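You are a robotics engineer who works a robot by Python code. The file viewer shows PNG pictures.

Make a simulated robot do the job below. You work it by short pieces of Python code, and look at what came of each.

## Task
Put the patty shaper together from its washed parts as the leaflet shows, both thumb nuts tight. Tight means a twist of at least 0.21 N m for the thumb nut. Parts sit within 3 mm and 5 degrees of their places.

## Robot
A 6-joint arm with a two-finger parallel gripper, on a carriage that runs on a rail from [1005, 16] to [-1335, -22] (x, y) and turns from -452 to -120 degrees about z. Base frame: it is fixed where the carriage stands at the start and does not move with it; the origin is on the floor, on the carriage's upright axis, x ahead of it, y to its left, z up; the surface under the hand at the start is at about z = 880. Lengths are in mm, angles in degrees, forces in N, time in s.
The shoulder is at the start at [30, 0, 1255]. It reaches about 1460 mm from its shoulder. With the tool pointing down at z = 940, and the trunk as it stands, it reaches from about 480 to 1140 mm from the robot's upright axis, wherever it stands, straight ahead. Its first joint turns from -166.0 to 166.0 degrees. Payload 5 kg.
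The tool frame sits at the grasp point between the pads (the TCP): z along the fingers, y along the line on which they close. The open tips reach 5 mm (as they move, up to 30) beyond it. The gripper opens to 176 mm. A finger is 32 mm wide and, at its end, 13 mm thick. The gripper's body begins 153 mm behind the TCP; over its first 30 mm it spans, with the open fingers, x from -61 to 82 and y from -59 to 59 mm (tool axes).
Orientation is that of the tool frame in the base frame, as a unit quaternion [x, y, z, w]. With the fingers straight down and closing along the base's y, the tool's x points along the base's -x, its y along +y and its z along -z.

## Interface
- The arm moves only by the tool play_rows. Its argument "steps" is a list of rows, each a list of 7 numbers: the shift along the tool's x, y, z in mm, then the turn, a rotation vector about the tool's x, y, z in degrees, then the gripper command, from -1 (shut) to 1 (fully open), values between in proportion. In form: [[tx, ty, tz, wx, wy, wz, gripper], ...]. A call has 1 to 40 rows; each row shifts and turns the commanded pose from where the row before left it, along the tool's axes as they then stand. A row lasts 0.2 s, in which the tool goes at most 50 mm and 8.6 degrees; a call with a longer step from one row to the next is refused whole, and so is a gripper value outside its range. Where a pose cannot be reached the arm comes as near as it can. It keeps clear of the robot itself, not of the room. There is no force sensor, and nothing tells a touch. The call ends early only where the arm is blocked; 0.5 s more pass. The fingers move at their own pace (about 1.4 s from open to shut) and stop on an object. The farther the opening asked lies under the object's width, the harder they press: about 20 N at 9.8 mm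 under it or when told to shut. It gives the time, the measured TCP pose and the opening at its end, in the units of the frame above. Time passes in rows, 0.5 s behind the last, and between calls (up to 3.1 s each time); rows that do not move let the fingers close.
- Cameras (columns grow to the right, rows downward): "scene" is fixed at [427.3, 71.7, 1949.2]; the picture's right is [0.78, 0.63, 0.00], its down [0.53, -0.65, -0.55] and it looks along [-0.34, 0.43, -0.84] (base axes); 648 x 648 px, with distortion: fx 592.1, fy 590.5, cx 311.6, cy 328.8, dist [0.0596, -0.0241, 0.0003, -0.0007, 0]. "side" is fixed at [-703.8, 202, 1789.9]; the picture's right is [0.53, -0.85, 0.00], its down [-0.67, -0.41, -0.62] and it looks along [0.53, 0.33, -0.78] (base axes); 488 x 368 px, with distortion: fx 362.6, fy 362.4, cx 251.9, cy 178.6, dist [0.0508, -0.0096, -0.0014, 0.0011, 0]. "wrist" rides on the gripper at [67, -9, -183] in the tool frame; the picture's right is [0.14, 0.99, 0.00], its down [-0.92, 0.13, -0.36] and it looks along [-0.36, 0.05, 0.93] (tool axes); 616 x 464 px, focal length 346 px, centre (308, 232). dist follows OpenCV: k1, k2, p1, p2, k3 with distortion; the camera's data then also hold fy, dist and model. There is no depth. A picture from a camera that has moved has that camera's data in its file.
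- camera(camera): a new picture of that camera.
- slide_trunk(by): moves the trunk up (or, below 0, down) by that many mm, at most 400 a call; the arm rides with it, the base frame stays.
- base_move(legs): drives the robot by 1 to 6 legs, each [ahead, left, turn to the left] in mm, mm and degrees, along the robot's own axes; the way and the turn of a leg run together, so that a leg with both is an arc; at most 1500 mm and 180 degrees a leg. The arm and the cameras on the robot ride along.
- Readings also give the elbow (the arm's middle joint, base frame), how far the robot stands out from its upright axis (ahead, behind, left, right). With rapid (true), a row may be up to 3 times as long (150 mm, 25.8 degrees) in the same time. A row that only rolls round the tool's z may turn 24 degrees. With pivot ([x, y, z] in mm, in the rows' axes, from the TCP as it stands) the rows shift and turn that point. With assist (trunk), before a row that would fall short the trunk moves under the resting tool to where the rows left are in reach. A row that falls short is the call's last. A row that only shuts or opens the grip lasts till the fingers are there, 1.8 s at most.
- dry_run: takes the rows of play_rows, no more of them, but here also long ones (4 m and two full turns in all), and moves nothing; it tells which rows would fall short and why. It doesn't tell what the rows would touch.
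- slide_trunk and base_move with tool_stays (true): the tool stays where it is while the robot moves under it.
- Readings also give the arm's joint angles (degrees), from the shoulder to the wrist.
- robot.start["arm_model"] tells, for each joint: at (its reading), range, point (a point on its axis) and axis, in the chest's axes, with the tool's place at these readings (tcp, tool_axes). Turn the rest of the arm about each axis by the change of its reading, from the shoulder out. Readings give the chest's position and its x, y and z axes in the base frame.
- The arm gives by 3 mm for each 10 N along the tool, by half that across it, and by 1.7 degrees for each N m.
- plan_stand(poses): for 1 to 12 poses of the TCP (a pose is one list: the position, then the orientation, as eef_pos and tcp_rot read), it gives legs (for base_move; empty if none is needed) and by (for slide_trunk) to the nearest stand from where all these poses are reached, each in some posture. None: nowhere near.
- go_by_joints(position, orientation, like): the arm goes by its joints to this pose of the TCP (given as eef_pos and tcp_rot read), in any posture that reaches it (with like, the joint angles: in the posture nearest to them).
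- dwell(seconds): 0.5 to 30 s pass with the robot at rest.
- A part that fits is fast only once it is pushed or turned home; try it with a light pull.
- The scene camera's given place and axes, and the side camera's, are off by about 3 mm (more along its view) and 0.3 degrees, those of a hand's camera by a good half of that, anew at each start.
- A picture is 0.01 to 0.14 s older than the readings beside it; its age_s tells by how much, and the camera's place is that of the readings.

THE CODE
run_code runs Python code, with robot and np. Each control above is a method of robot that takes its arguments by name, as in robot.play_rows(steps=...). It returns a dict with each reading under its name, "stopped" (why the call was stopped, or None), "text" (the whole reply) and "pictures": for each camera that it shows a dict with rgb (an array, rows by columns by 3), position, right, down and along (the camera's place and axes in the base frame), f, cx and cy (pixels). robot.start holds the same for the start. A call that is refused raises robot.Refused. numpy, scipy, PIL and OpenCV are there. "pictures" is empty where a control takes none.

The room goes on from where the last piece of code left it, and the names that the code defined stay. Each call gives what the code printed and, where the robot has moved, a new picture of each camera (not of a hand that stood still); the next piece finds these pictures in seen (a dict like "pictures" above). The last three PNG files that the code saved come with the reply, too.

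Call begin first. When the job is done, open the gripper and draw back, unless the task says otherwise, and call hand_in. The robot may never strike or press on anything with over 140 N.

Request:
begin()

```text
The code runs in /workdir/runs/start0.
clock: 0.0
eef_pos: [-438.8, 754.7, 1226.9]
tcp_rot: [0.0, 1.0, 0.0, 0.0]
opening: 175.9
joint angles: [-121.9, 39.3, 0.0, 76.9, 0.0, 63.7, 121.9]
elbow: [-204.7, 378.9, 1727.0]
trunk travel left (down, up): [-222.0, 128.0]
robot x, y, heading: [-0.9, -3.8, 0.1]
stands out: [1237.0, 1567.0, 875.0, 247.0]
chest position: [-0.8, 0.8, 1255.7]
chest axes: [[1.0, 0.0, 0.0], [0.0, 1.0, 0.0], [0.0, 0.0, 1.0]]
at 0 s; pictures: scene, wrist, side
```

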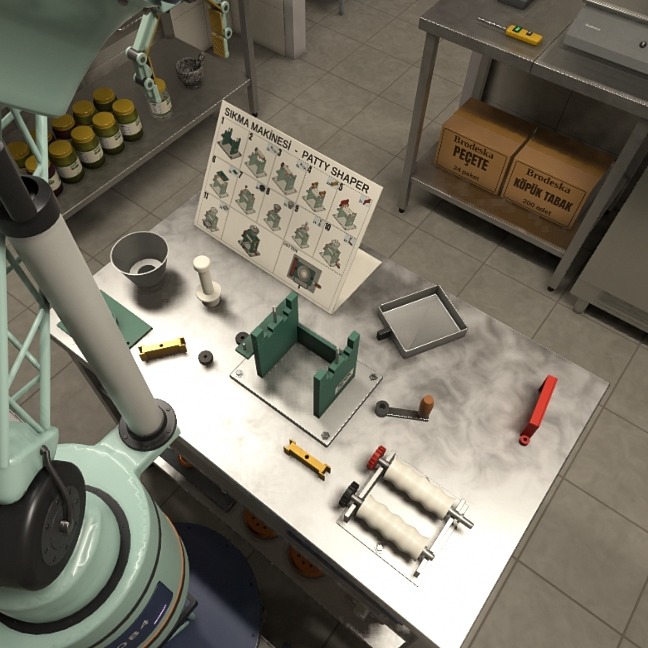

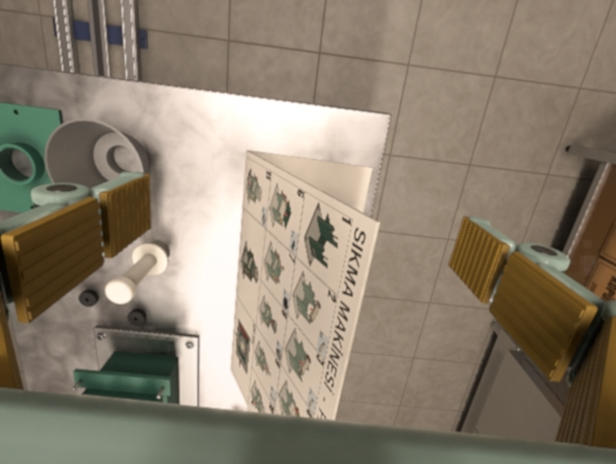

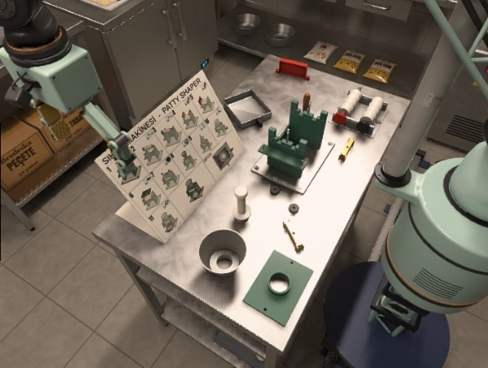

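```python
import pprint
s=robot.start
for k,v in s.items():
    if k!='pictures': print(k, v if k!='text' else '')
for k,p in s['pictures'].items():
    print(k,{a:b for a,b in p.items() if a!='rgb'})
from PIL import Image
im=Image.fromarray(s['pictures']['scene']['rgb'])
im.crop((180,90,400,320)).resize((1100,1150),Image.LANCZOS).save('a.png')
im.crop((40,200,360,490)).resize((1280,1160),Image.LANCZOS).save('b.png')
im.crop((270,270,590,600)).resize((1280,1320),Image.LANCZOS).save('c.png')
```

```text
stopped None
text 
clock 0.0
eef_pos [-438.8, 754.7, 1226.9]
tcp_rot [0.0, 1.0, 0.0, 0.0]
opening 175.9
joint angles [-121.9, 39.3, 0.0, 76.9, 0.0, 63.7, 121.9]
elbow [-204.7, 378.9, 1727.0]
trunk travel left (down, up) [-222.0, 128.0]
robot x, y, heading [-0.9, -3.8, 0.1]
stands out [1237.0, 1567.0, 875.0, 247.0]
chest position [-0.8, 0.8, 1255.7]
chest axes [[1.0, 0.0, 0.0], [0.0, 1.0, 0.0], [0.0, 0.0, 1.0]]
arm_model {'at': [-121.86, 39.34, 0.0, 76.94, 0.0, 63.7, 121.86], 'range': [[-164.0, 164.0], [-84.0, 118.0], [0.0, 0.0], [2.0, 147.0], [-164.0, 164.0], [-115.0, 115.0], [-172.0, 172.0]], 'point': [[30.0, 0.0, -178.0], [30.0, 0.0, 0.0], [-35.2, 104.9, 150.7], [-205.7, 379.3, 473.9], [-287.5, 510.9, 447.6], [-438.9, 754.5, 306.0], [-438.9, 754.5, 236.0]], 'axis': [[0.0, 0.0, -1.0], [-0.8494, -0.5278, 0.0], [0.0, 0.0, 0.0], [-0.8494, -0.5278, 0.0], [-0.4733, 0.7616, -0.4427], [-0.8493, -0.5278, 0.0], [-0.0001, 0.0003, -1.0]], 'slides': [False, False, False, False, False, False, False], 'tcp': [-438.9, 754.6, -27.0], 'tool_axes': [[-1.0, 0.0001, 0.0001], [0.0001, 1.0, 0.0003], [-0.0001, 0.0003, -1.0]]}
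scene {'position': array([ 427.3,   71.7, 1949.2]), 'right': array([0.7787, 0.6274, 0.    ]), 'down': array([ 0.5252, -0.6518, -0.5471]), 'along': array([-0.3433,  0.426 , -0.8371]), 'f': 592.1, 'cx': 311.6, 'cy': 328.8, 'fy': 590.5, 'dist': array([ 0.0596, -0.0241,  0.0003, -0.0007,  0.    ]), 'model': 'radial', 'age_s': 0.109}
wrist {'position': array([-504.9,  746.3, 1411.3]), 'right': array([-0.1383,  0.9904,  0.0016]), 'down': array([0.9225, 0.1283, 0.3641]), 'along': array([ 0.3604,  0.0518, -0.9314]), 'f': 346.3, 'cx': 308.0, 'cy': 232.0, 'age_s': 0.032}
side {'position': array([-703.8,  202. , 1789.9]), 'right': array([ 0.527 , -0.8499,  0.    ]), 'down': array([-0.665 , -0.4123, -0.6228]), 'along': array([ 0.5293,  0.3282, -0.7824]), 'f': 362.6, 'cx': 251.9, 'cy': 178.6, 'fy': 362.4, 'dist': array([ 0.0508, -0.0096, -0.0014,  0.0011,  0.    ]), 'model': 'radial', 'age_s': 0.062}
at 0 s; pictures: a.png, b.png, c.png
```

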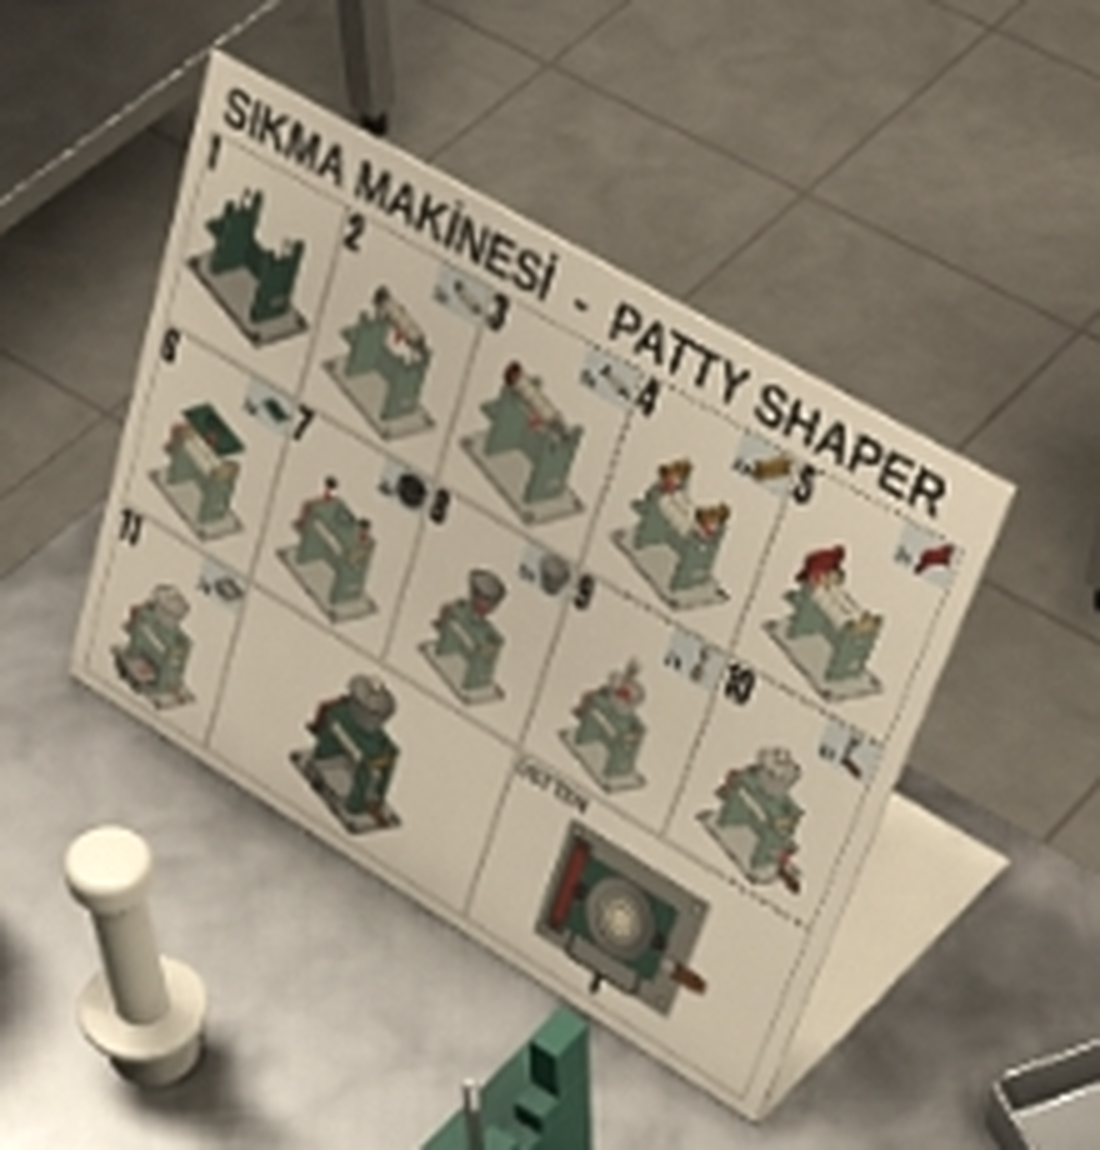

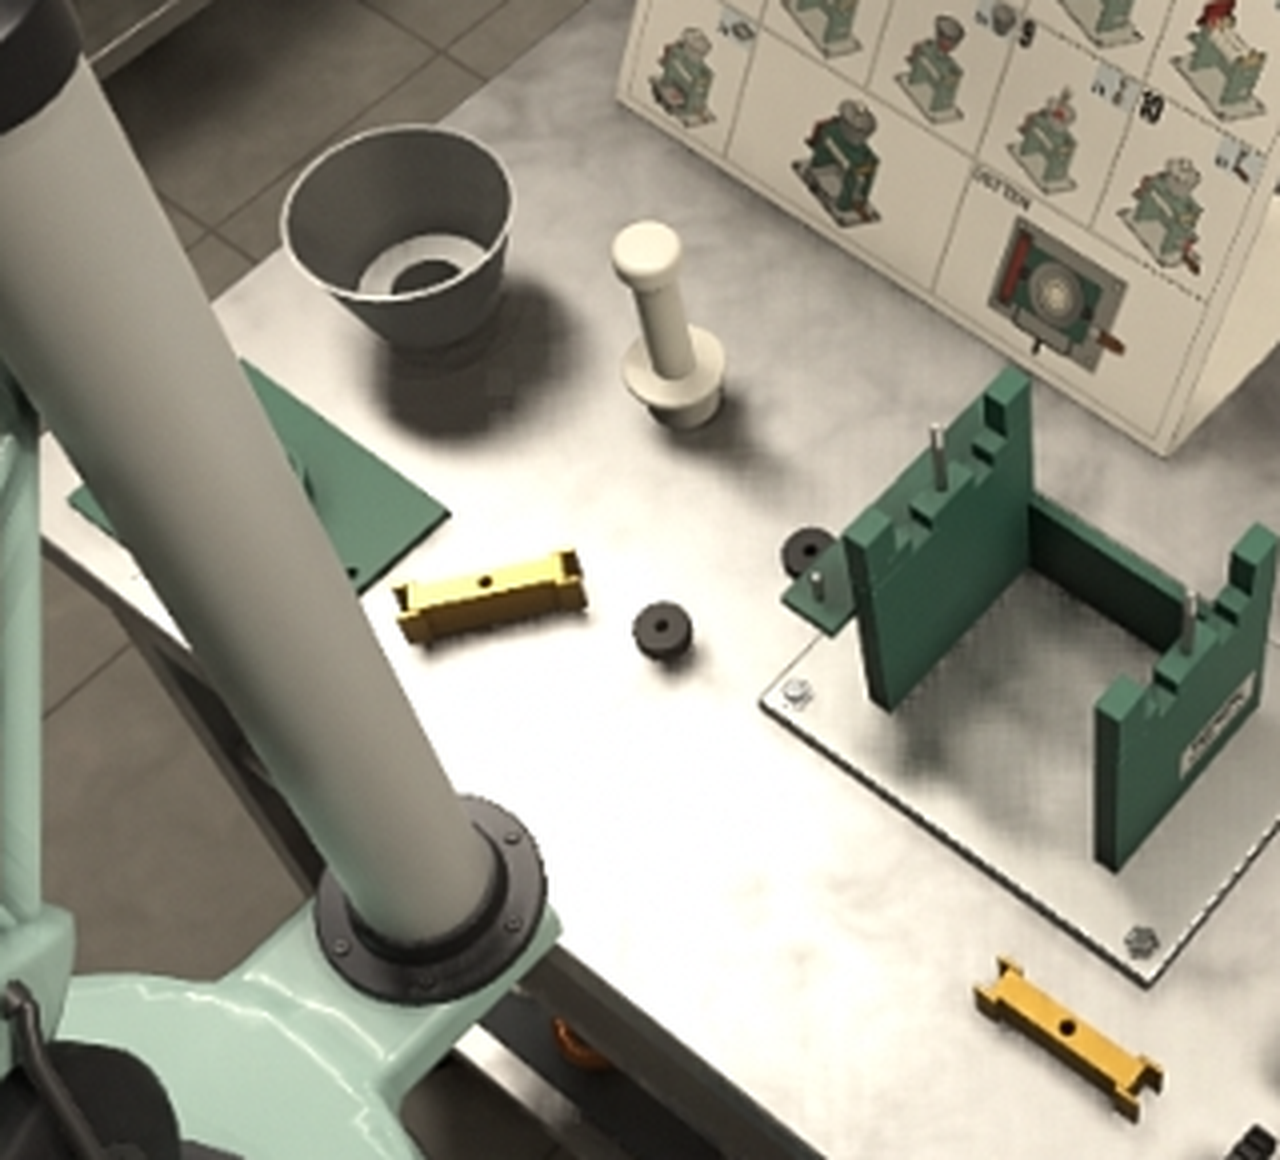

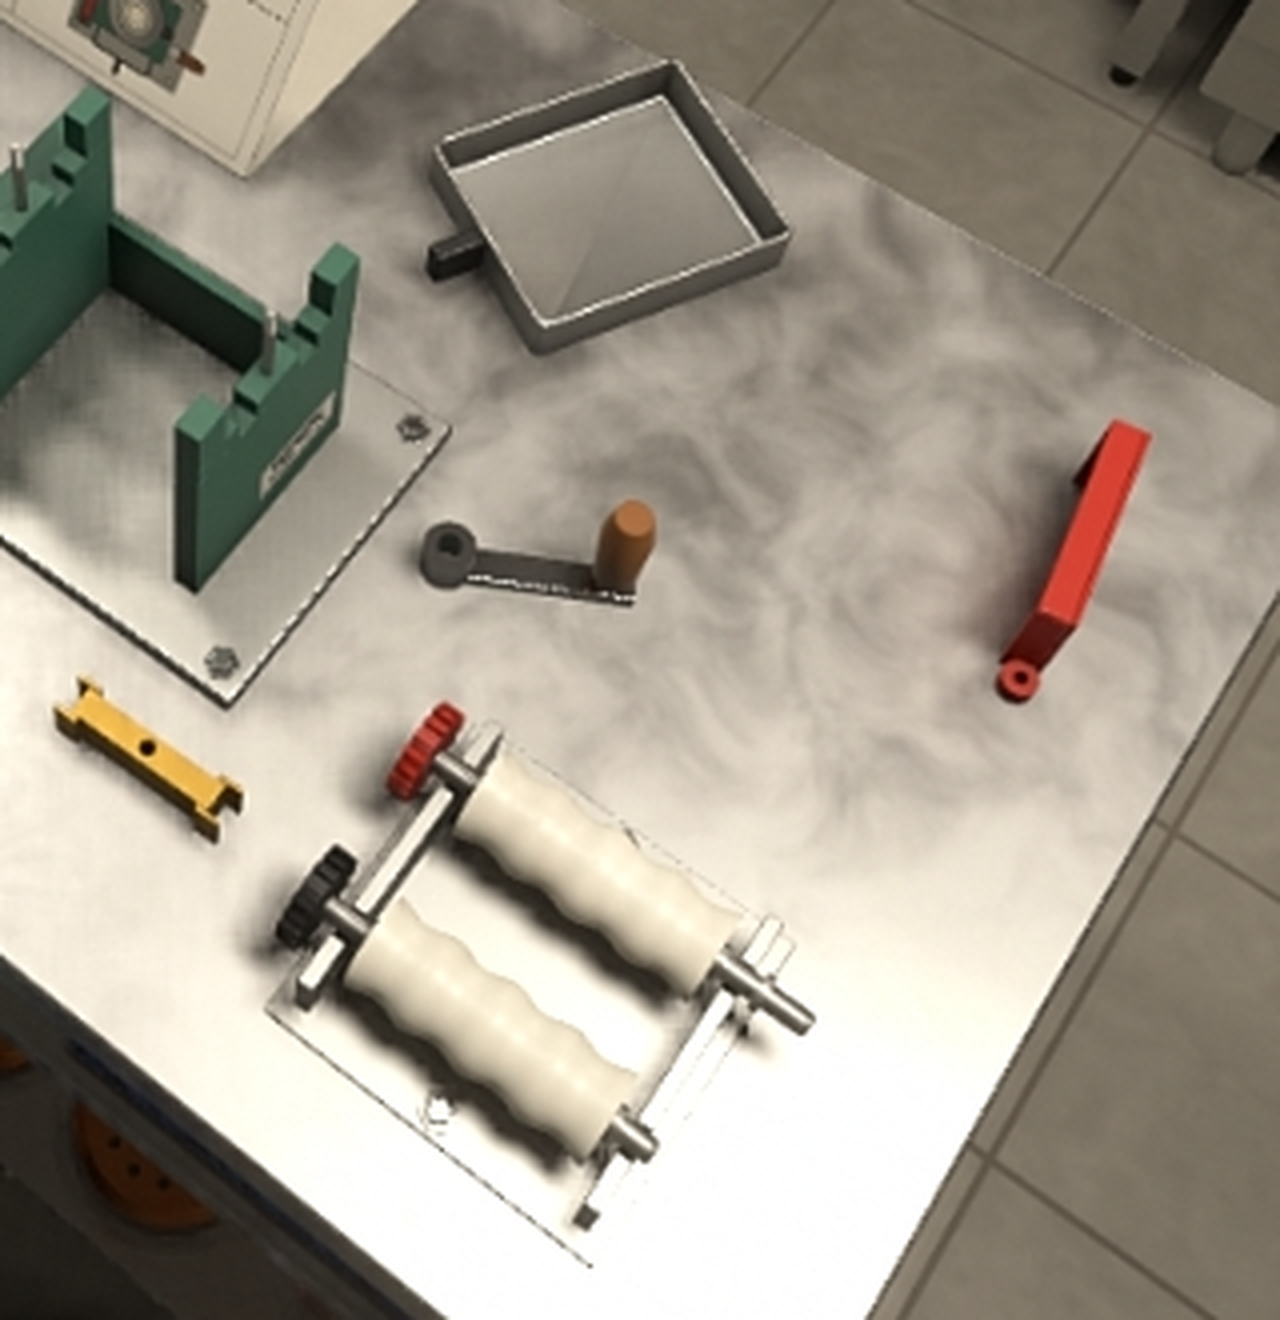

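```python
import cv2, time
from scipy.spatial.transform import Rotation as Rot
from PIL import ImageDraw
np.set_printoptions(precision=1,suppress=True,linewidth=150)
def camR(p): return np.array([p['right'],p['down'],p['along']],float)
def ray(p,uv):
    K=np.array([[p['f'],0,p['cx']],[0,p.get('fy',p['f']),p['cy']],[0,0,1.]])
    d=np.array(p.get('dist',np.zeros(5)),float)
    xy=cv2.undistortPoints(np.array([[uv]],float),K,d)[0,0]
    v=camR(p).T@np.array([xy[0],xy[1],1.]); return np.array(p['position'],float),v/np.linalg.norm(v)
def onz(p,uv,z):
    o,v=ray(p,uv); return o+v*(z-o[2])/v[2]
def proj(p,X):
    X=np.atleast_2d(np.array(X,float))
    K=np.array([[p['f'],0,p['cx']],[0,p.get('fy',p['f']),p['cy']],[0,0,1.]])
    d=np.array(p.get('dist',np.zeros(5)),float)
    Xc=(X-p['position'])@camR(p).T
    return cv2.projectPoints(Xc,np.zeros(3),np.zeros(3),K,d)[0].reshape(-1,2)
def tri(obs):
    A=np.zeros((3,3));b=np.zeros(3)
    for p,uv in obs:
        o,v=ray(p,uv);M=np.eye(3)-np.outer(v,v);A+=M;b+=M@o
    X=np.linalg.solve(A,b)
    return X,[np.round(proj(p,X)[0]-uv,1) for p,uv in obs]
S0=s['pictures']['scene'];D0=s['pictures']['side'];W0=s['pictures']['wrist']
for n,uv,z in [('base FL',(230.5,376),886),('base FR',(327,445),886),('base BR',(382.5,377),886),('leaf L',(195,224),880),('leaf R',(332,314),880),('tray',(422,322),885),('guard',(540,415),880),('crank',(382,409),895),('cap1',(307,458),895),('cap2',(162,347),895),('nut1',(205.5,357),895),('nut2',(242,338),895),('pusher',(211,301),880),('hopper',(146,282),880),('r1',(422,488),920),('r2',(394,528),920),('tab corner',(609,385),880),('tab c2',(50,334),880)]:
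    print(n,onz(S0,uv,z))
print(tri([(S0,(224,100)),(D0,(97,159))]))
print(tri([(S0,(383,188)),(D0,(204,69))]))
print(tri([(S0,(201.5,262)),(D0,(240,191)),(W0,(119,292))]))
```

```text
base FL [-65.  419.6 886. ]
base FR [179.7 425.6 886. ]
base BR [177.3 611.8 886. ]
leaf L [-423.   675.6  880. ]
leaf R [ -0.7 674.2 880. ]
tray [165.5 776.6 885. ]
guard [462.9 738.8 880. ]
crank [219.5 548.5 895. ]
cap1 [168.6 379.2 895. ]
cap2 [-218.5  378.1  895. ]
nut1 [-131.4  417.1  895. ]
nut2 [-104.5  498.3  895. ]
pusher [-231.6  533.3  880. ]
hopper [-382.5  479.6  880. ]
r1 [366.4 456.4 920. ]
r2 [367.  368.8 920. ]
tab corner [538.3 885.2 880. ]
tab c2 [-435.   257.5  880. ]
(array([-411.1,  813.2, 1149.5]), [array([-0.6,  1.3]), array([-0.9, -0.9])])
(array([   5.5,  809.5, 1151.4]), [array([-0.5,  1. ]), array([-0.4, -0.6])])
(array([-232. ,  532.9, 1014.1]), [array([-0.3,  0.4]), array([-0.3, -0. ]), array([-0.1,  0.4])])
at 0 s; pictures: none, as the robot has not moved
```

```python
AM=s['arm_model']
def fk(q,chest=None,axes=None):
    T=np.eye(4)
    pts=[]
    for i in range(7):
        a=np.array(AM['axis'][i],float);p=np.array(AM['point'][i],float)
        pts.append((T@np.r_[p,1])[:3])
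        if np.linalg.norm(a)<.5: continue
        R=Rot.from_rotvec(a/np.linalg.norm(a)*np.radians(q[i]-AM['at'][i])).as_matrix()
        M=np.eye(4);M[:3,:3]=R;M[:3,3]=p-R@p;T=T@M
    P=(T@np.r_[AM['tcp'],1])[:3];R=T[:3,:3]@np.array(AM['tool_axes']).T
    if chest is not None:
        A=np.array(axes).T if axes is not None else np.eye(3)
        P=A@P+chest;R=A@R;pts=[A@p+chest for p in pts]
    return P,R,pts
from scipy.optimize import least_squares
def ik(P,R,chest,q0,axes=None):
    idx=[0,1,3,4,5,6]
    def f(x):
        q=np.zeros(7);q[idx]=x
        p,r,_=fk(q,chest,axes)
        return np.r_[p-P,300*Rot.from_matrix(r@R.T).as_rotvec()]
    o=least_squares(f,np.array(q0,float)[idx]);q=np.zeros(7);q[idx]=o.x
    return q,np.linalg.norm(o.fun)
ST={'last':s,'grip':1.0,'P':np.array(s['eef_pos'],float),'R':Rot.from_quat(s['tcp_rot']).as_matrix()}
def meas(r=None):
    r=r or ST['last'];return np.array(r['eef_pos'],float),Rot.from_quat(r['tcp_rot']).as_matrix()
def rep(r=None):
    r=r or ST['last'];P,R=meas(r)
    print('t',r['clock'],'pos',P,'cmd',ST['P'],'drot',np.round(np.degrees(Rot.from_matrix(R@ST['R'].T).as_rotvec()),2).tolist(),'open',r['opening'],'q',r['joint angles'],'stop',r['stopped'])
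def sync():
    ST['P'],ST['R']=meas()
def down(yaw=0,tilt=0):
    # yaw: direction (deg) in base of the tool's -x (the way the camera leans to look); tilt: fingers lean toward that direction
    R0=np.diag([-1.,1,-1])
    return Rot.from_euler('z',yaw,degrees=True).as_matrix()@Rot.from_euler('y',-tilt,degrees=True).as_matrix()@R0
def mkrows(P0,R0,P1,R1,g,step=40,ang=7.5):
    rv=Rot.from_matrix(R0.T@R1).as_rotvec()
    n=int(max(1,np.ceil(np.linalg.norm(P1-P0)/step),np.ceil(np.degrees(np.linalg.norm(rv))/ang)))
    rows=[];R=R0.copy()
    for i in range(n):
        rows.append([*(R.T@(P1-P0)/n),*np.degrees(rv/n),g]);R=R@Rot.from_rotvec(rv/n).as_matrix()
    return [[float(x) for x in r] for r in rows]
r=robot.play_rows(steps=mkrows(ST['P'],ST['R'],ST['P']+[0,-100,80],ST['R'],1.0));ST['last']=r;ST['P']=ST['P']+[0,-100,80];rep();print(r['text']);print(r['pictures'].keys())
r=robot.base_move(legs=[[-700,0,0]],tool_stays=True);ST['last']=r;print(r['text'])
```

```text
t 0.9 pos [-439.7  749.3 1231.9] cmd [-438.8  654.7 1306.9] drot [0.0, 0.0, 0.0] open 175.9 q [-122.0, 38.8, 0.0, 77.5, 0.0, 63.7, 122.0] stop None
clock: 0.9
eef_pos: [-439.7, 749.3, 1231.9]
tcp_rot: [0.0, 1.0, 0.0, 0.0]
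opening: 175.9
joint angles: [-122.0, 38.8, 0.0, 77.5, 0.0, 63.7, 122.0]
elbow: [-203.7, 375.4, 1731.6]
out of reach, approached as far as the arm can: row 1 (row 1: the arm would meet the robot's body; short by 26.0 mm and 0.0 degrees)
joints allow a turn about the tool's z of: [50.0, -290.0]
trunk travel left (down, up): [-222.0, 128.0]
robot x, y, heading: [-0.9, -3.8, 0.1]
stands out: [1237.0, 1567.0, 869.0, 247.0]
chest position: [-0.8, 0.9, 1255.7]
chest axes: [[1.0, 0.0, 0.0], [0.0, 1.0, -0.0001], [0.0, 0.0001, 1.0]]
dict_keys([])
clock: 1.4
eef_pos: [-439.7, 749.1, 1231.9]
tcp_rot: [0.0, 1.0, 0.0, 0.0]
opening: 175.9
joint angles: [-122.0, 38.8, 0.0, 77.5, 0.0, 63.7, 122.0]
elbow: [-203.7, 375.4, 1731.6]
trunk travel left (down, up): [-222.0, 128.0]
robot x, y, heading: [-0.9, -3.8, 0.1]
stands out: [1237.0, 1567.0, 869.0, 247.0]
chest position: [-0.8, 0.8, 1255.7]
chest axes: [[1.0, 0.0, 0.0], [0.0, 1.0, 0.0], [0.0, 0.0, 1.0]]
cut short: leg 1
at 1 s; pictures: scene, wrist, side
```

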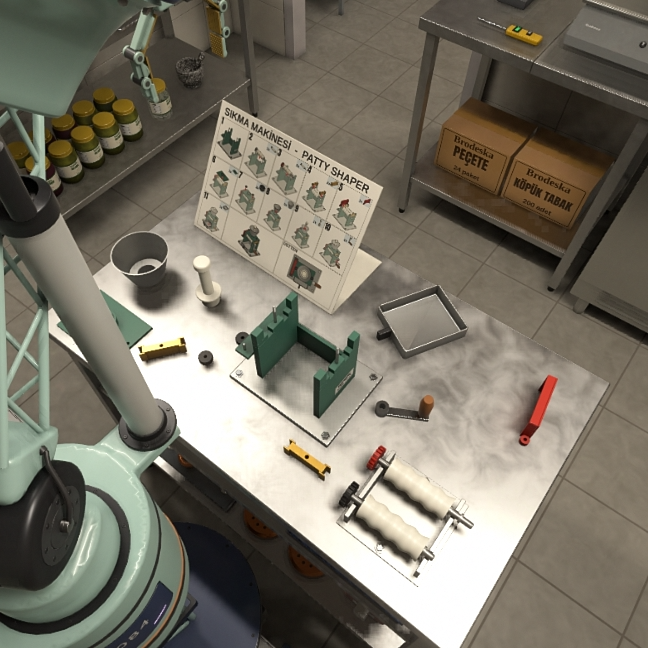

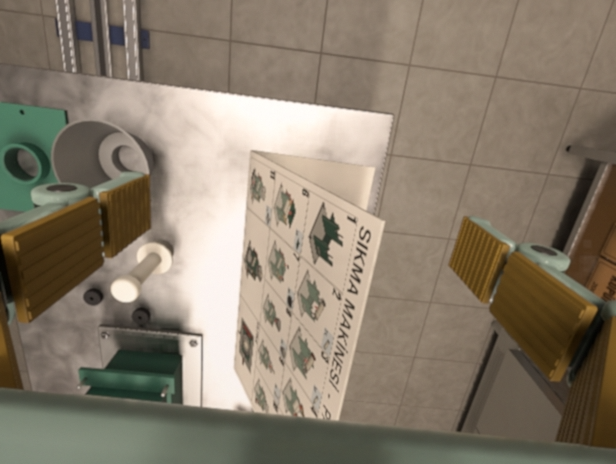

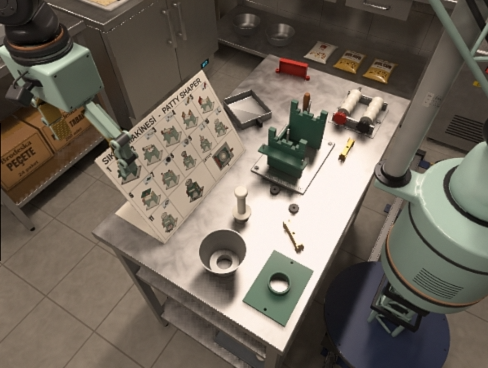

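```python
sync()
r=ST['last']
P,R,pts=fk(r['joint angles'],np.array(r['chest position']),r['chest axes'])
for p in pts+[P]: print(p,proj(seen['scene'],p),proj(seen['side'],p))
def dry(P1,R1,P0=None,R0=None):
    P0=ST['P'] if P0 is None else P0;R0=ST['R'] if R0 is None else R0
    rows=mkrows(P0,R0,np.array(P1,float),R1,ST['grip'],step=60,ang=12)
    d=robot.dry_run(steps=rows);return d['text']
for d in [(0,0,60),(0,0,-60),(0,-100,0),(0,100,0),(200,0,0),(-200,0,0),(500,0,0)]:
    print(d,dry(ST['P']+d,ST['R']))
```

```text
[  29.2    0.8 1077.7] [[ 56.  554.5]] [[486.6 194.8]]
[  29.2    0.8 1255.7] [[ -0.  518.6]] [[532.9 142.2]]
[ -35.5  104.3 1407.6] [[-15.2 359.5]] [[513.4  78.7]]
[-205.   375.7 1733.8] [[ -39.7 -149.4]] [[ 372.3 -205.5]]
[-287.2  507.1 1707.4] [[  37.4 -179.1]] [[ 213.4 -165.2]]
[-439.1  750.3 1565.7] [[ 144.3 -131.2]] [[  5.7 -19.8]]
[-439.1  750.3 1495.7] [[155.1 -77.6]] [[31.9 30.8]]
[-439.1  750.3 1232.7] [[185.8  74.2]] [[ 94.  151.9]]
(0, 0, 60) would fall short: row 1 (row 1: the arm would meet the robot's body; short by 55.0 mm and 0.0 degrees; the last pose is in reach with the trunk moved by 100.0 mm; with assist the robot looks for a place from which the rows are in reach)
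(0, 0, -60) every row is in reach
(0, -100, 0) would fall short: row 1, 2 (row 1: the arm would meet the robot's body; short by 47.0 mm and 0.0 degrees; the last pose is in reach with the trunk moved by 50.0 mm; with assist the robot looks for a place from which the rows are in reach)
(0, 100, 0) every row is in reach
(200, 0, 0) would fall short: row 1, 2, 3, 4 (row 1: the arm would meet the robot's body; short by 49.0 mm and 0.0 degrees; no clear posture reaches the last pose from here; it does with the tool turned by [-30.0, 0.0, 0.0] degrees about the base axes; with assist the robot looks for a place from which the rows are in reach)
(-200, 0, 0) every row is in reach
(500, 0, 0) would fall short: row 1, 2, 3, 4, 5, 6, 7, 8, 9 (row 1: the arm would meet the robot's body; short by 54.0 mm and 0.0 degrees; no clear posture reaches the last pose from here; it does with the tool turned by [-30.0, 0.0, 0.0] degrees about the base axes; with assist the robot looks for a place from which the rows are in reach)
at 1 s; pictures: scene, wrist, side
```

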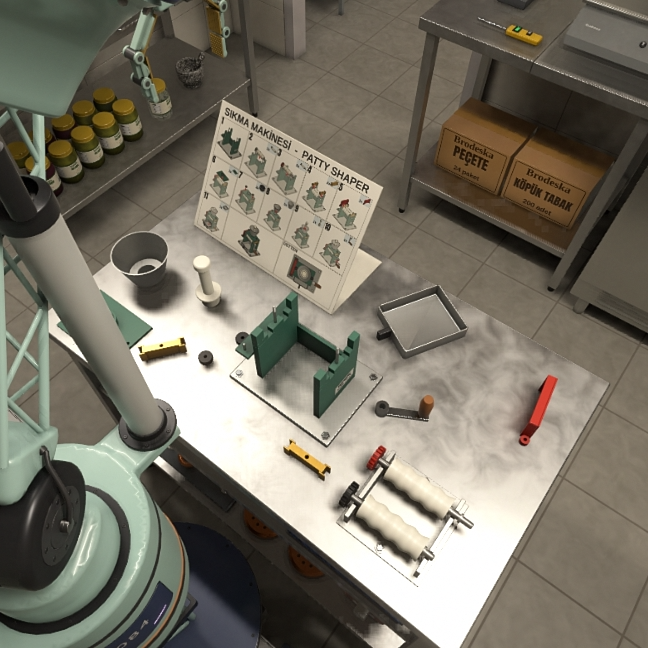

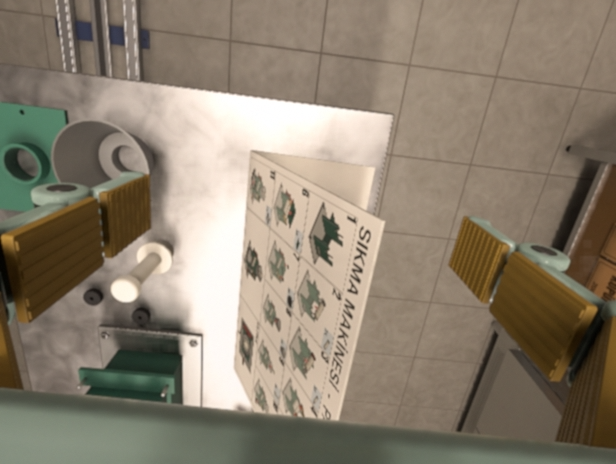

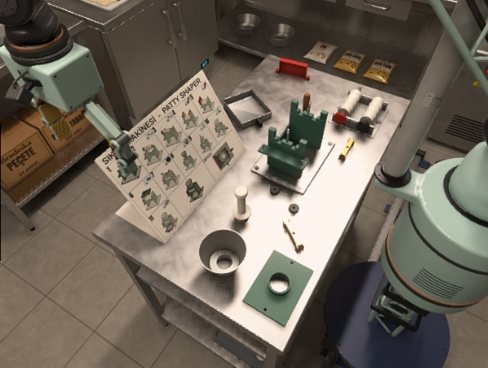

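```python
print(tri([(S0,(148,422)),(D0,(397,178))]))
print(tri([(S0,(28,215)),(D0,(455,32))]))
Image.fromarray(D0['rgb']).resize((1464,1104),Image.LANCZOS).save('a.png')
Image.fromarray(S0['rgb']).crop((0,0,330,648)).resize((660,1296),Image.LANCZOS).save('b.png')
def pose(P,R): return [float(x) for x in list(P)+list(Rot.from_matrix(R).as_quat())]
for ps in [[pose([57,517,1050],down(0))],[pose([57,517,1050],down(0)),pose([367,400,930],down(0)),pose([57,517,1250],down(0))],[pose([-211,600,1130],down(90,35))]]:
    print(robot.plan_stand(poses=ps)['text'])
```

```text
(array([ -23.9,  204.9, 1073.5]), [array([-5.4,  4.6]), array([-3.8, -2.3])])
(array([ -85.1,  224.4, 1484.6]), [array([-5.7,  4.9]), array([-4.4, -2.6])])
legs: [[-68.9, -1.1, 0.0]]
by: 100.0
legs: [[-68.9, -1.1, 0.0], [0.0, 0.0, 30.0]]
by: 0.0
legs: [[59.2, 1.0, 0.0]]
by: 100.0
at 1 s; pictures: scene, wrist, side, a.png, b.png
```

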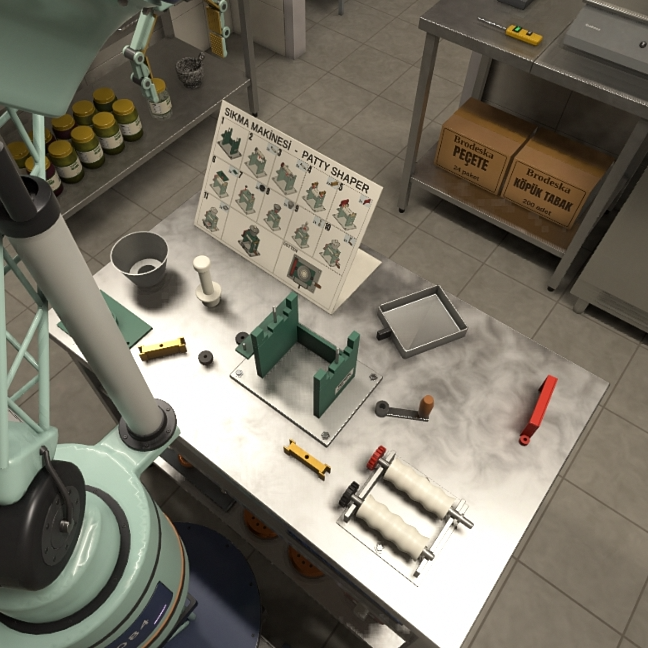

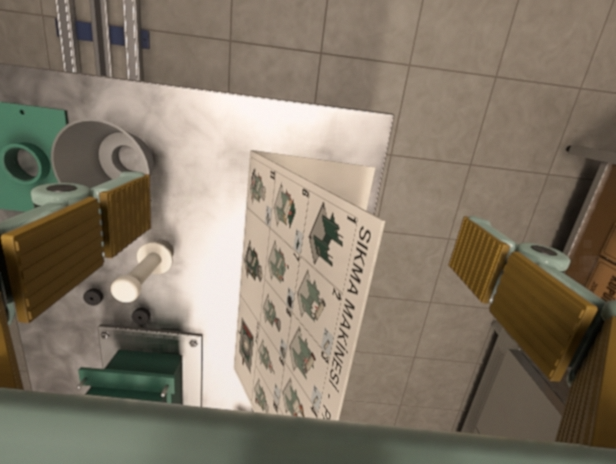

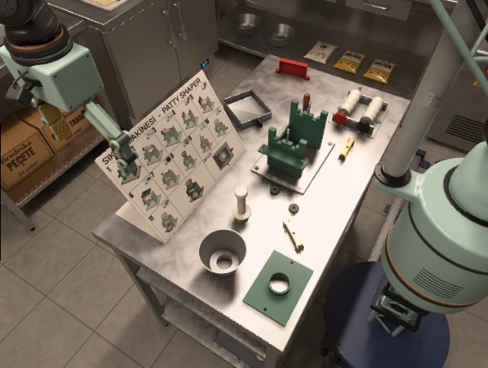

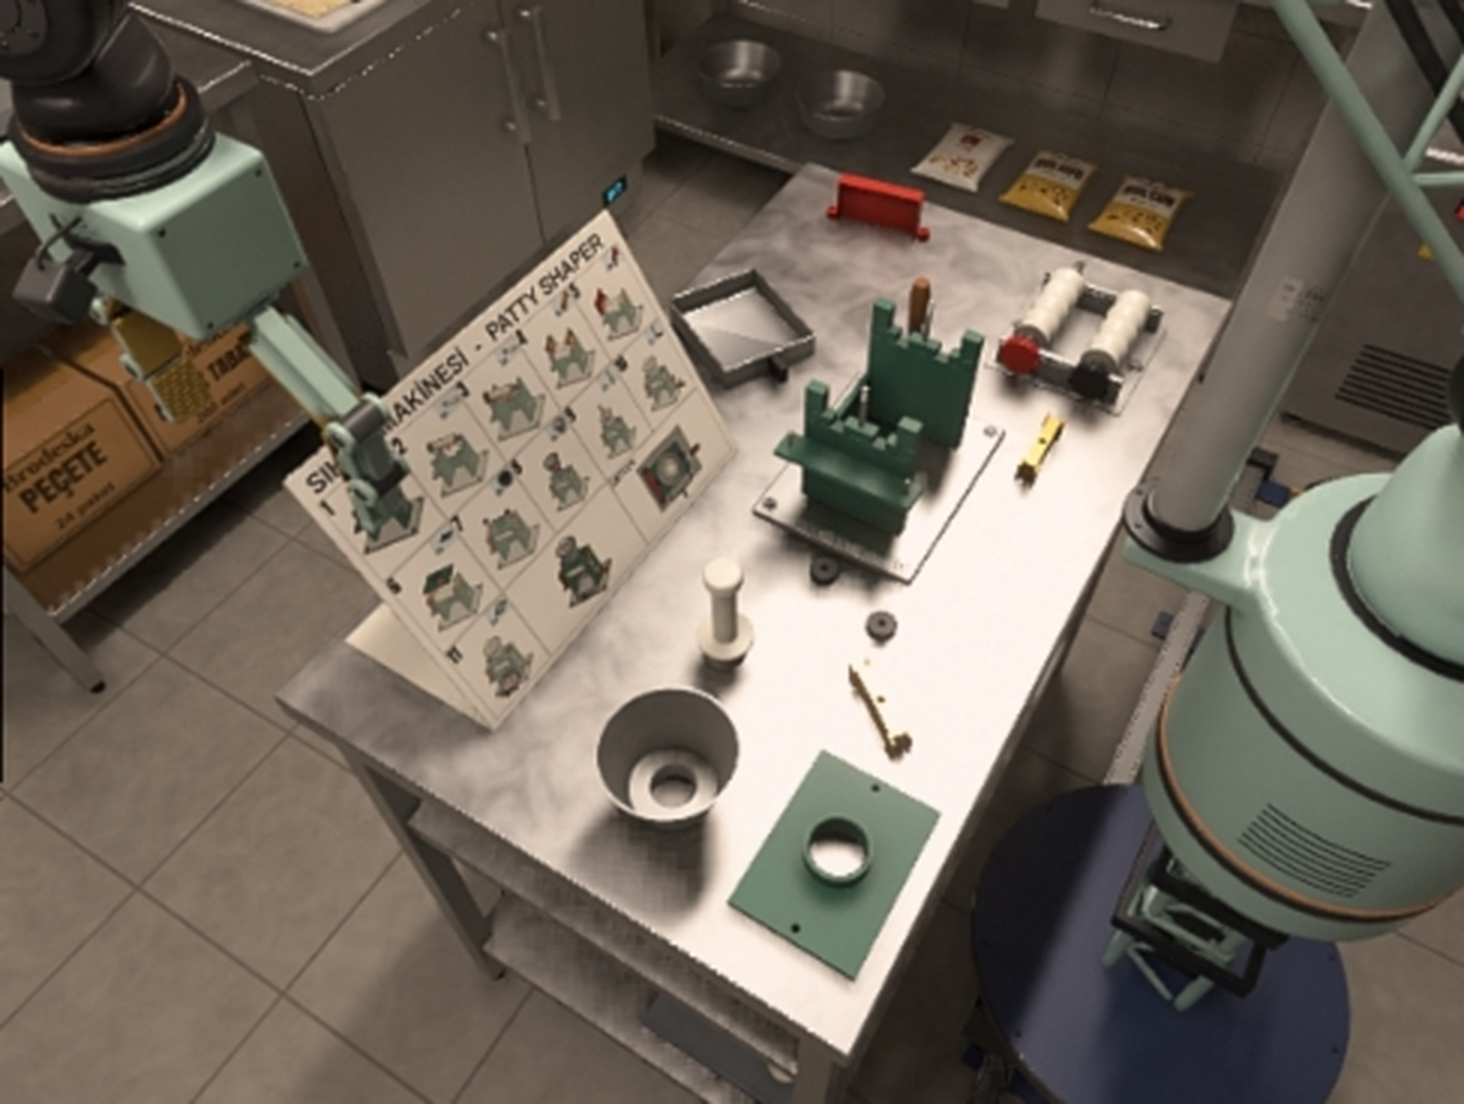

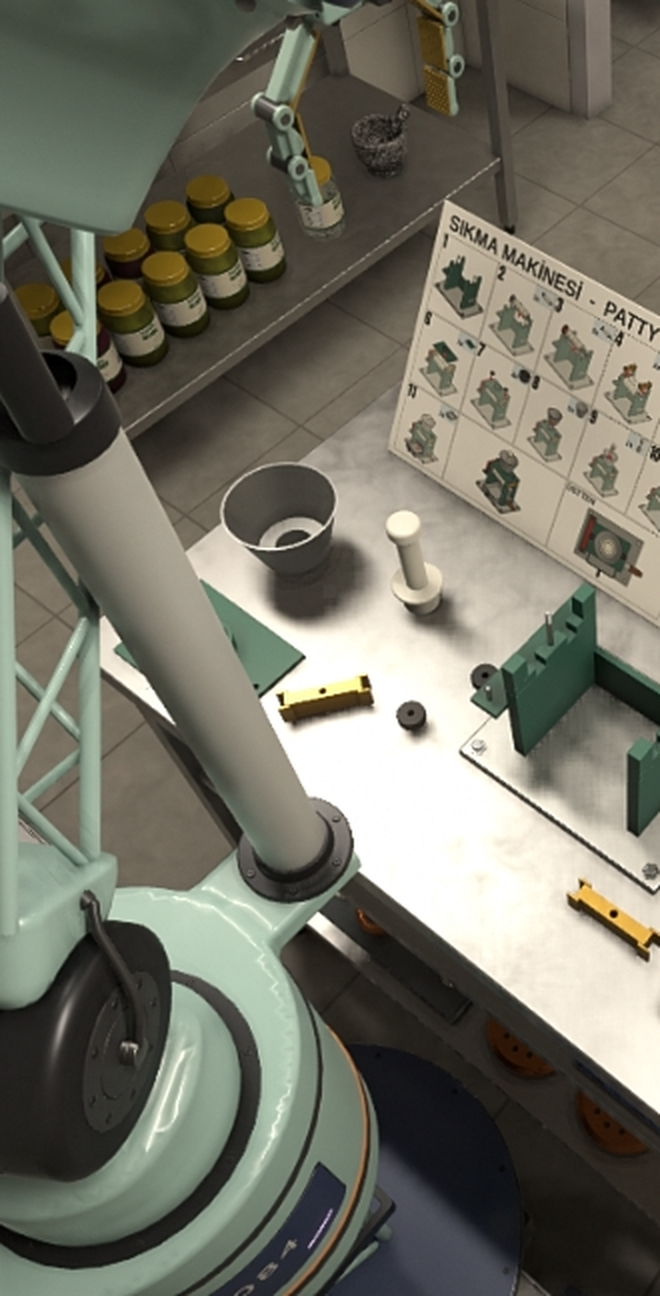

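```python
def chest(): 
    r=ST['last'];return np.array(r['chest position']),r['chest axes']
def jrows(qs,n=None):
    c,A=chest();rows=[];q0=np.array(ST['last']['joint angles'],float);P0,R0,_=fk(q0,c,A);info=[]
    for q1 in qs:
        q1=np.array(q1,float);m=int(max(1,np.ceil(np.abs(q1-q0).max()/(n or 8))))
        for i in range(1,m+1):
            q=q0+(q1-q0)*i/m;P,R,_=fk(q,c,A)
            rows.append([float(x) for x in [*(R0.T@(P-P0)),*np.degrees(Rot.from_matrix(R0.T@R).as_rotvec()),ST['grip']]]);P0,R0=P,R;info.append((q,P))
        q0=q1
    return rows,info
for q2,q3 in [(0,90),(-15,90),(10,70),(60,40),(80,20)]:
    q5=min(180-q2-q3,110)
    rows,info=jrows([[-150,39,0,77.5,0,63.7,122],[-150,q2,0,q3,0,q5,122],[-40,q2,0,q3,0,q5,122]])
    try:
        t=robot.dry_run(steps=rows)['text']
    except Exception as e: t=str(e)
    print(q2,q3,len(rows),t)
    import re
    m=re.search(r'row (\d+)',t)
    if m: print(info[int(m.group(1))-1])
for xy in [(-24,205),(0,210),(-10,200)]:
    print(xy,[ (z,proj(S0,[*xy,z])[0],proj(D0,[*xy,z])[0]) for z in (1073,1300,1500,1700)])
```

```text
0 90 23 every row is in reach
-15 90 25 would fall short: row 15, 16, 17, 18, 19, 20, 21, 22, 23, 24, 25 (row 15: the arm would meet the robot's body; short by 14.0 mm and 2.0 degrees; another posture of the arm reaches the last pose; with assist the robot looks for a place from which the rows are in reach)
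(array([-118.6,  -15. ,    0. ,   90. ,    0. ,  105. ,  122. ]), array([-122.9,  280.1, 1727.1]))
10 70 23 would fall short: row 14, 15, 16, 17, 18, 19, 20, 21, 22 (row 14: the arm would meet the robot's body; short by 85.0 mm and 8.0 degrees; another posture of the arm reaches the last pose; with assist the robot looks for a place from which the rows are in reach)
(array([-110.7,   10. ,    0. ,   70. ,    0. ,  100. ,  122. ]), array([-187.4,  573.7, 1680.7]))
60 40 23 every row is in reach
80 20 26 every row is in reach
(-24, 205) [(1073, array([142.7, 426.6]), array([393. , 175.8])), (1300, array([100. , 353.5]), array([427.9, 105.2])), (1500, array([ 38.3, 249.3]), array([478. ,   5.2])), (1700, array([-76.4,  58.1]), array([ 569.5, -176.1]))]
(0, 210) [(1073, array([155.5, 433.1]), array([394.2, 168.8])), (1300, array([115.8, 361.1]), array([428.7,  97.8])), (1500, array([ 58.3, 258.2]), array([478.,  -2.])), (1700, array([-49.2,  68.3]), array([ 566.6, -180.3]))]
(-10, 200) [(1073, array([146.4, 434. ]), array([396.8, 173. ])), (1300, array([104.2, 362.1]), array([432.3, 102.2])), (1500, array([ 43.2, 259.3]), array([483.3,   2.2])), (1700, array([-71.2,  69.3]), array([ 575.8, -178. ]))]
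at 1 s; pictures: scene, wrist, side
```

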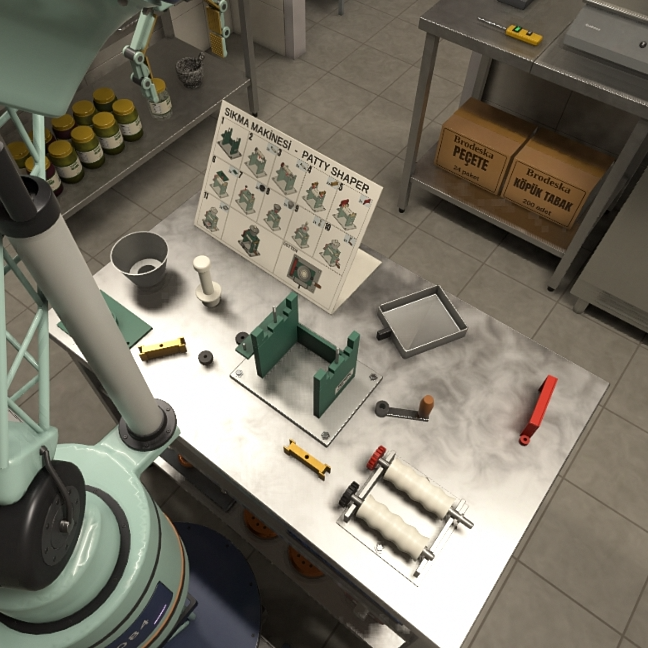

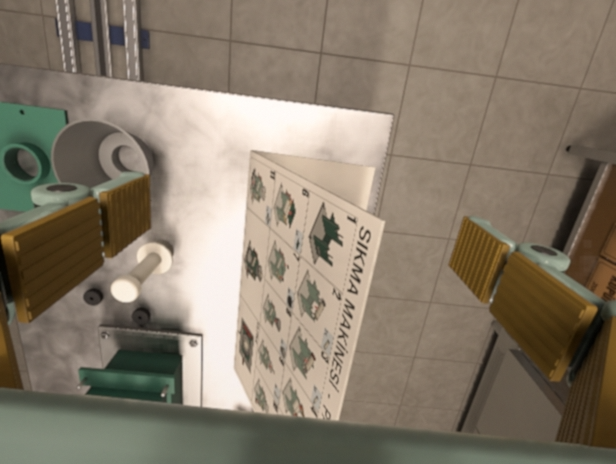

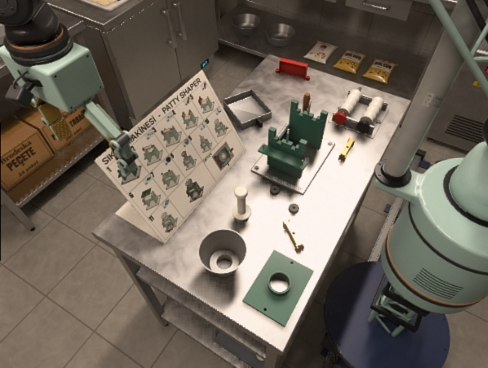

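```python
def test(qs,n):
    rows,info=jrows(qs[:-1],20)
    r2,i2=jrows(qs,n) if False else (None,None)
    c,A=chest();P0,R0,_=fk(qs[-2],c,A);q0=np.array(qs[-2],float);q1=np.array(qs[-1],float);m=40-len(rows)
    for i in range(1,m+1):
        q=q0+(q1-q0)*i/m;P,R,_=fk(q,c,A)
        rows.append([float(x) for x in [*(R0.T@(P-P0)),*np.degrees(Rot.from_matrix(R0.T@R).as_rotvec()),ST['grip']]]);P0,R0=P,R;info.append((q,P))
    t=robot.dry_run(steps=rows)['text']
    m=re.search(r'row (\d+)',t)
    return t[:140], (info[int(m.group(1))-1][0] if m else None)
for q2,q3 in [(0,90),(-5,90),(-8,90),(4,90),(-5,80),(60,40),(50,70),(45,90)]:
    q5=min(180-q2-q3,110)
    print(q2,q3,test([[-150,39,0,77.5,0,63.7,122],[-150,q2,0,q3,0,q5,122],[-50,q2,0,q3,0,q5,122]],3))
```

```text
0 90 ('every row is in reach', None)
-5 90 ('would fall short: row 20, 21, 22, 23, 24, 25, 26, 27, 28, 29, 30, 31, 32, 33, 34, 35, 36, 37, 38, 39, 40 (row 20: the arm would meet the rob', array([-107.1,   -5. ,    0. ,   90. ,    0. ,   95. ,  122. ]))
-8 90 ('would fall short: row 19, 20, 21, 22, 23, 24, 25, 26, 27, 28, 29, 30, 31, 32, 33, 34, 35, 36, 37, 38, 39, 40 (row 19: the arm would meet the', array([-110.,   -8.,    0.,   90.,    0.,   98.,  122.]))
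4 90 ('every row is in reach', None)
-5 80 ('would fall short: row 19, 20, 21, 22, 23, 24, 25, 26, 27, 28, 29, 30, 31, 32, 33, 34, 35, 36, 37, 38, 39, 40 (row 19: the arm would meet the', array([-110.,   -5.,    0.,   80.,    0.,  105.,  122.]))
60 40 ('every row is in reach', None)
50 70 ('every row is in reach', None)
45 90 ('every row is in reach', None)
at 1 s; pictures: scene, wrist, side
```

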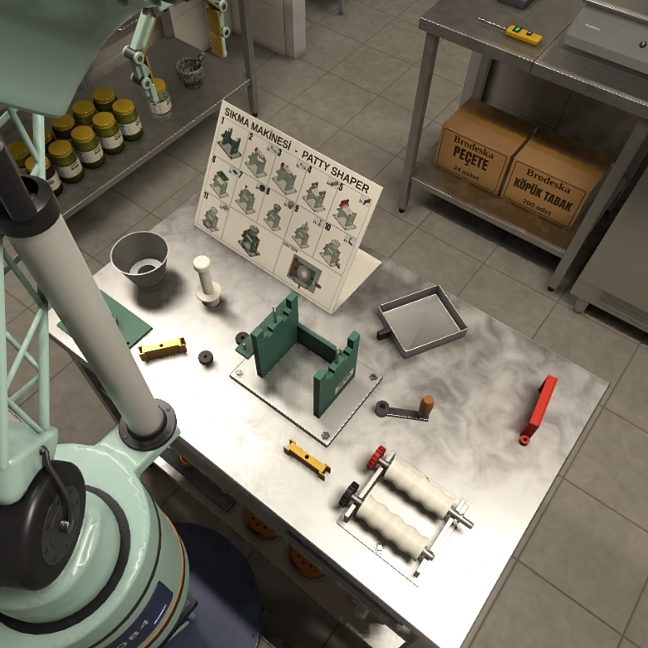

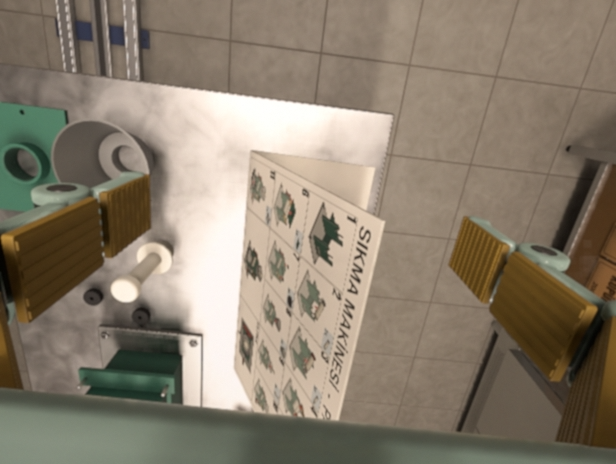

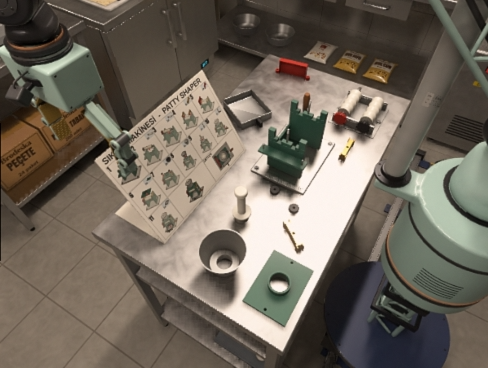

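```python
def play(rows,**k):
    for i in range(0,len(rows),40):
        r=robot.play_rows(steps=rows[i:i+40],**k);ST['last']=r
        bad=[l for l in r['text'].split('\n') if 'reach' in l or 'short' in l or 'block' in l or 'stop' in l]
        if bad or r['stopped']:
            print('!!',bad,r['stopped']);sync();return False
    return True
path=[[-145,39,0,77.5,0,63.7,122],[-145,2,0,90,0,88,100],[-55,2,0,90,0,88,20]]
rows,info=jrows(path,8);print(robot.dry_run(steps=rows)['text'])
rows,info=jrows(path,2.4)
print(len(rows),max(np.linalg.norm(r[:3]) for r in rows),max(np.linalg.norm(r[3:6]) for r in rows))
ok=play(rows);sync();rep();print(ST['last']['text'])
```

```text
every row is in reach
64 35.47511463978297 2.300086943201167
t 15.0 pos [ 338.8  440.4 1597.5] cmd [ 338.8  440.4 1597.5] drot [0.0, 0.0, 0.0] open 175.9 q [-54.5, 2.0, 0.0, 90.1, 0.6, 88.1, 19.3] stop None
clock: 15.0
eef_pos: [338.8, 440.4, 1597.5]
tcp_rot: [-0.303, 0.953, 0.005, -0.005]
opening: 175.9
joint angles: [-54.5, 2.0, 0.0, 90.1, 0.6, 88.1, 19.3]
elbow: [69.6, 54.0, 1903.5]
joints allow a turn about the tool's z of: [150.0, -190.0]
trunk travel left (down, up): [-222.0, 128.0]
robot x, y, heading: [-0.9, -3.8, 0.1]
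stands out: [1237.0, 1567.0, 543.0, 247.0]
chest position: [-1.0, 0.9, 1255.7]
chest axes: [[1.0, 0.0001, 0.0002], [-0.0001, 1.0, -0.0001], [-0.0002, 0.0001, 1.0]]
at 15 s; pictures: scene, wrist, side
```

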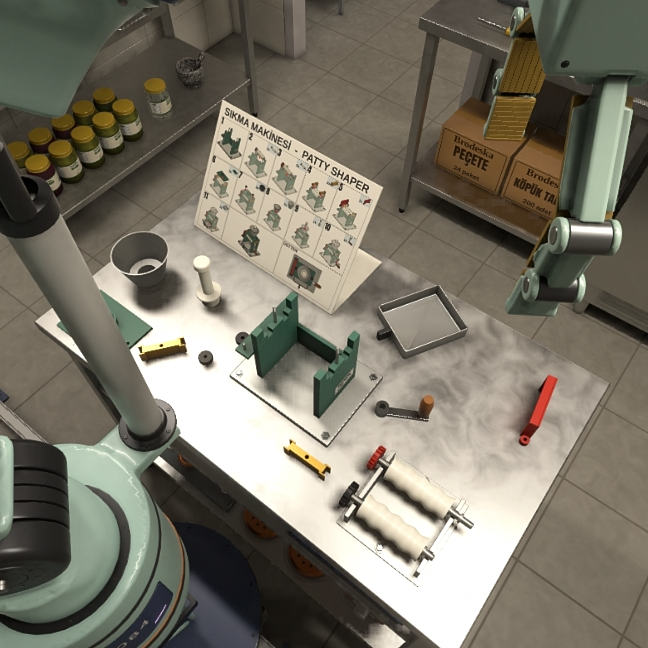

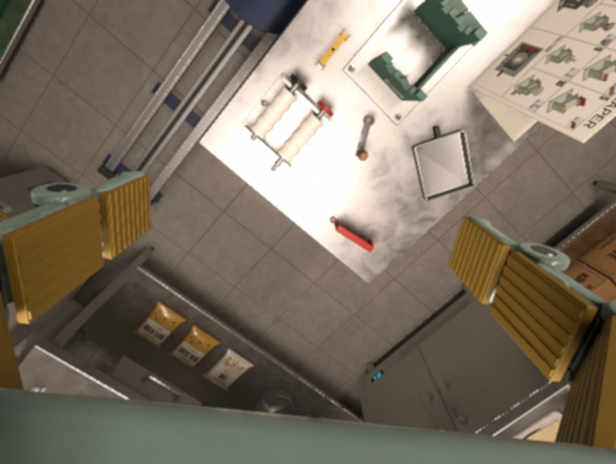

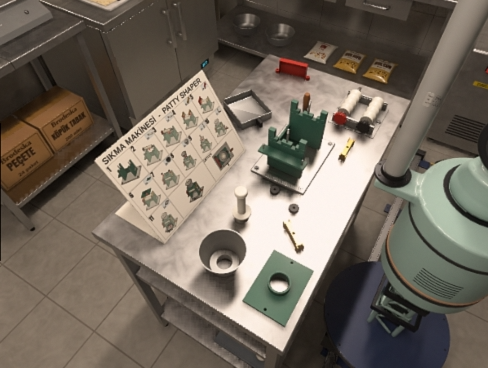

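```python
def base_to(x,heading=None,stay=False):
    r=ST['last'];bx,by,h=r['robot x, y, heading']
    c,A=chest();h=np.degrees(np.arctan2(A[0][1],A[0][0]))
    dx=x-c[0];dy=dx*38/2340.
    a=np.radians(h);legs=[]
    if abs(dx)>1: legs.append([float(np.cos(a)*dx+np.sin(a)*dy),float(-np.sin(a)*dx+np.cos(a)*dy),0.])
    if heading is not None: legs.append([0.,0.,float(heading-h)])
    r=robot.base_move(legs=legs,tool_stays=stay);ST['last']=r;sync()
    print([l for l in r['text'].split('\n') if any(k in l for k in('short','bump','chest p','heading','stop'))]);rep()
base_to(-650)
base_to(-650,65,stay=True)
print(ST['last']['text'])
```

```text
['robot x, y, heading: [-650.9, -10.4, -0.3]', 'chest position: [-653.2, -10.6, 1253.4]']
t 19.0 pos [-309.1  426.8 1598.7] cmd [-309.1  426.8 1598.7] drot [0.0, 0.0, 0.0] open 175.9 q [-54.9, 2.0, 0.0, 90.0, 0.1, 88.1, 19.7] stop None
['robot x, y, heading: [-647.5, -6.9, 65.5]', 'chest position: [-649.0, -9.9, 1254.8]']
t 29.1 pos [-314.   428.6 1598.6] cmd [-314.   428.6 1598.6] drot [0.0, 0.0, 0.0] open 175.9 q [13.8, 0.8, 0.0, 91.3, 0.2, 88.1, 16.6] stop None
clock: 29.1
eef_pos: [-314.0, 428.6, 1598.6]
tcp_rot: [-0.302, 0.953, 0.0, -0.003]
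opening: 175.9
joint angles: [13.8, 0.8, 0.0, 91.3, 0.2, 88.1, 16.6]
elbow: [-605.5, 61.4, 1902.4]
trunk travel left (down, up): [-222.0, 128.0]
robot x, y, heading: [-647.5, -6.9, 65.5]
stands out: [929.0, 514.0, 885.0, 1761.0]
chest position: [-649.0, -9.9, 1254.8]
chest axes: [[0.4135, 0.9105, 0.0], [-0.9105, 0.4135, 0.0], [0.0, 0.0, 1.0]]
at 29 s; pictures: scene, wrist, side
```

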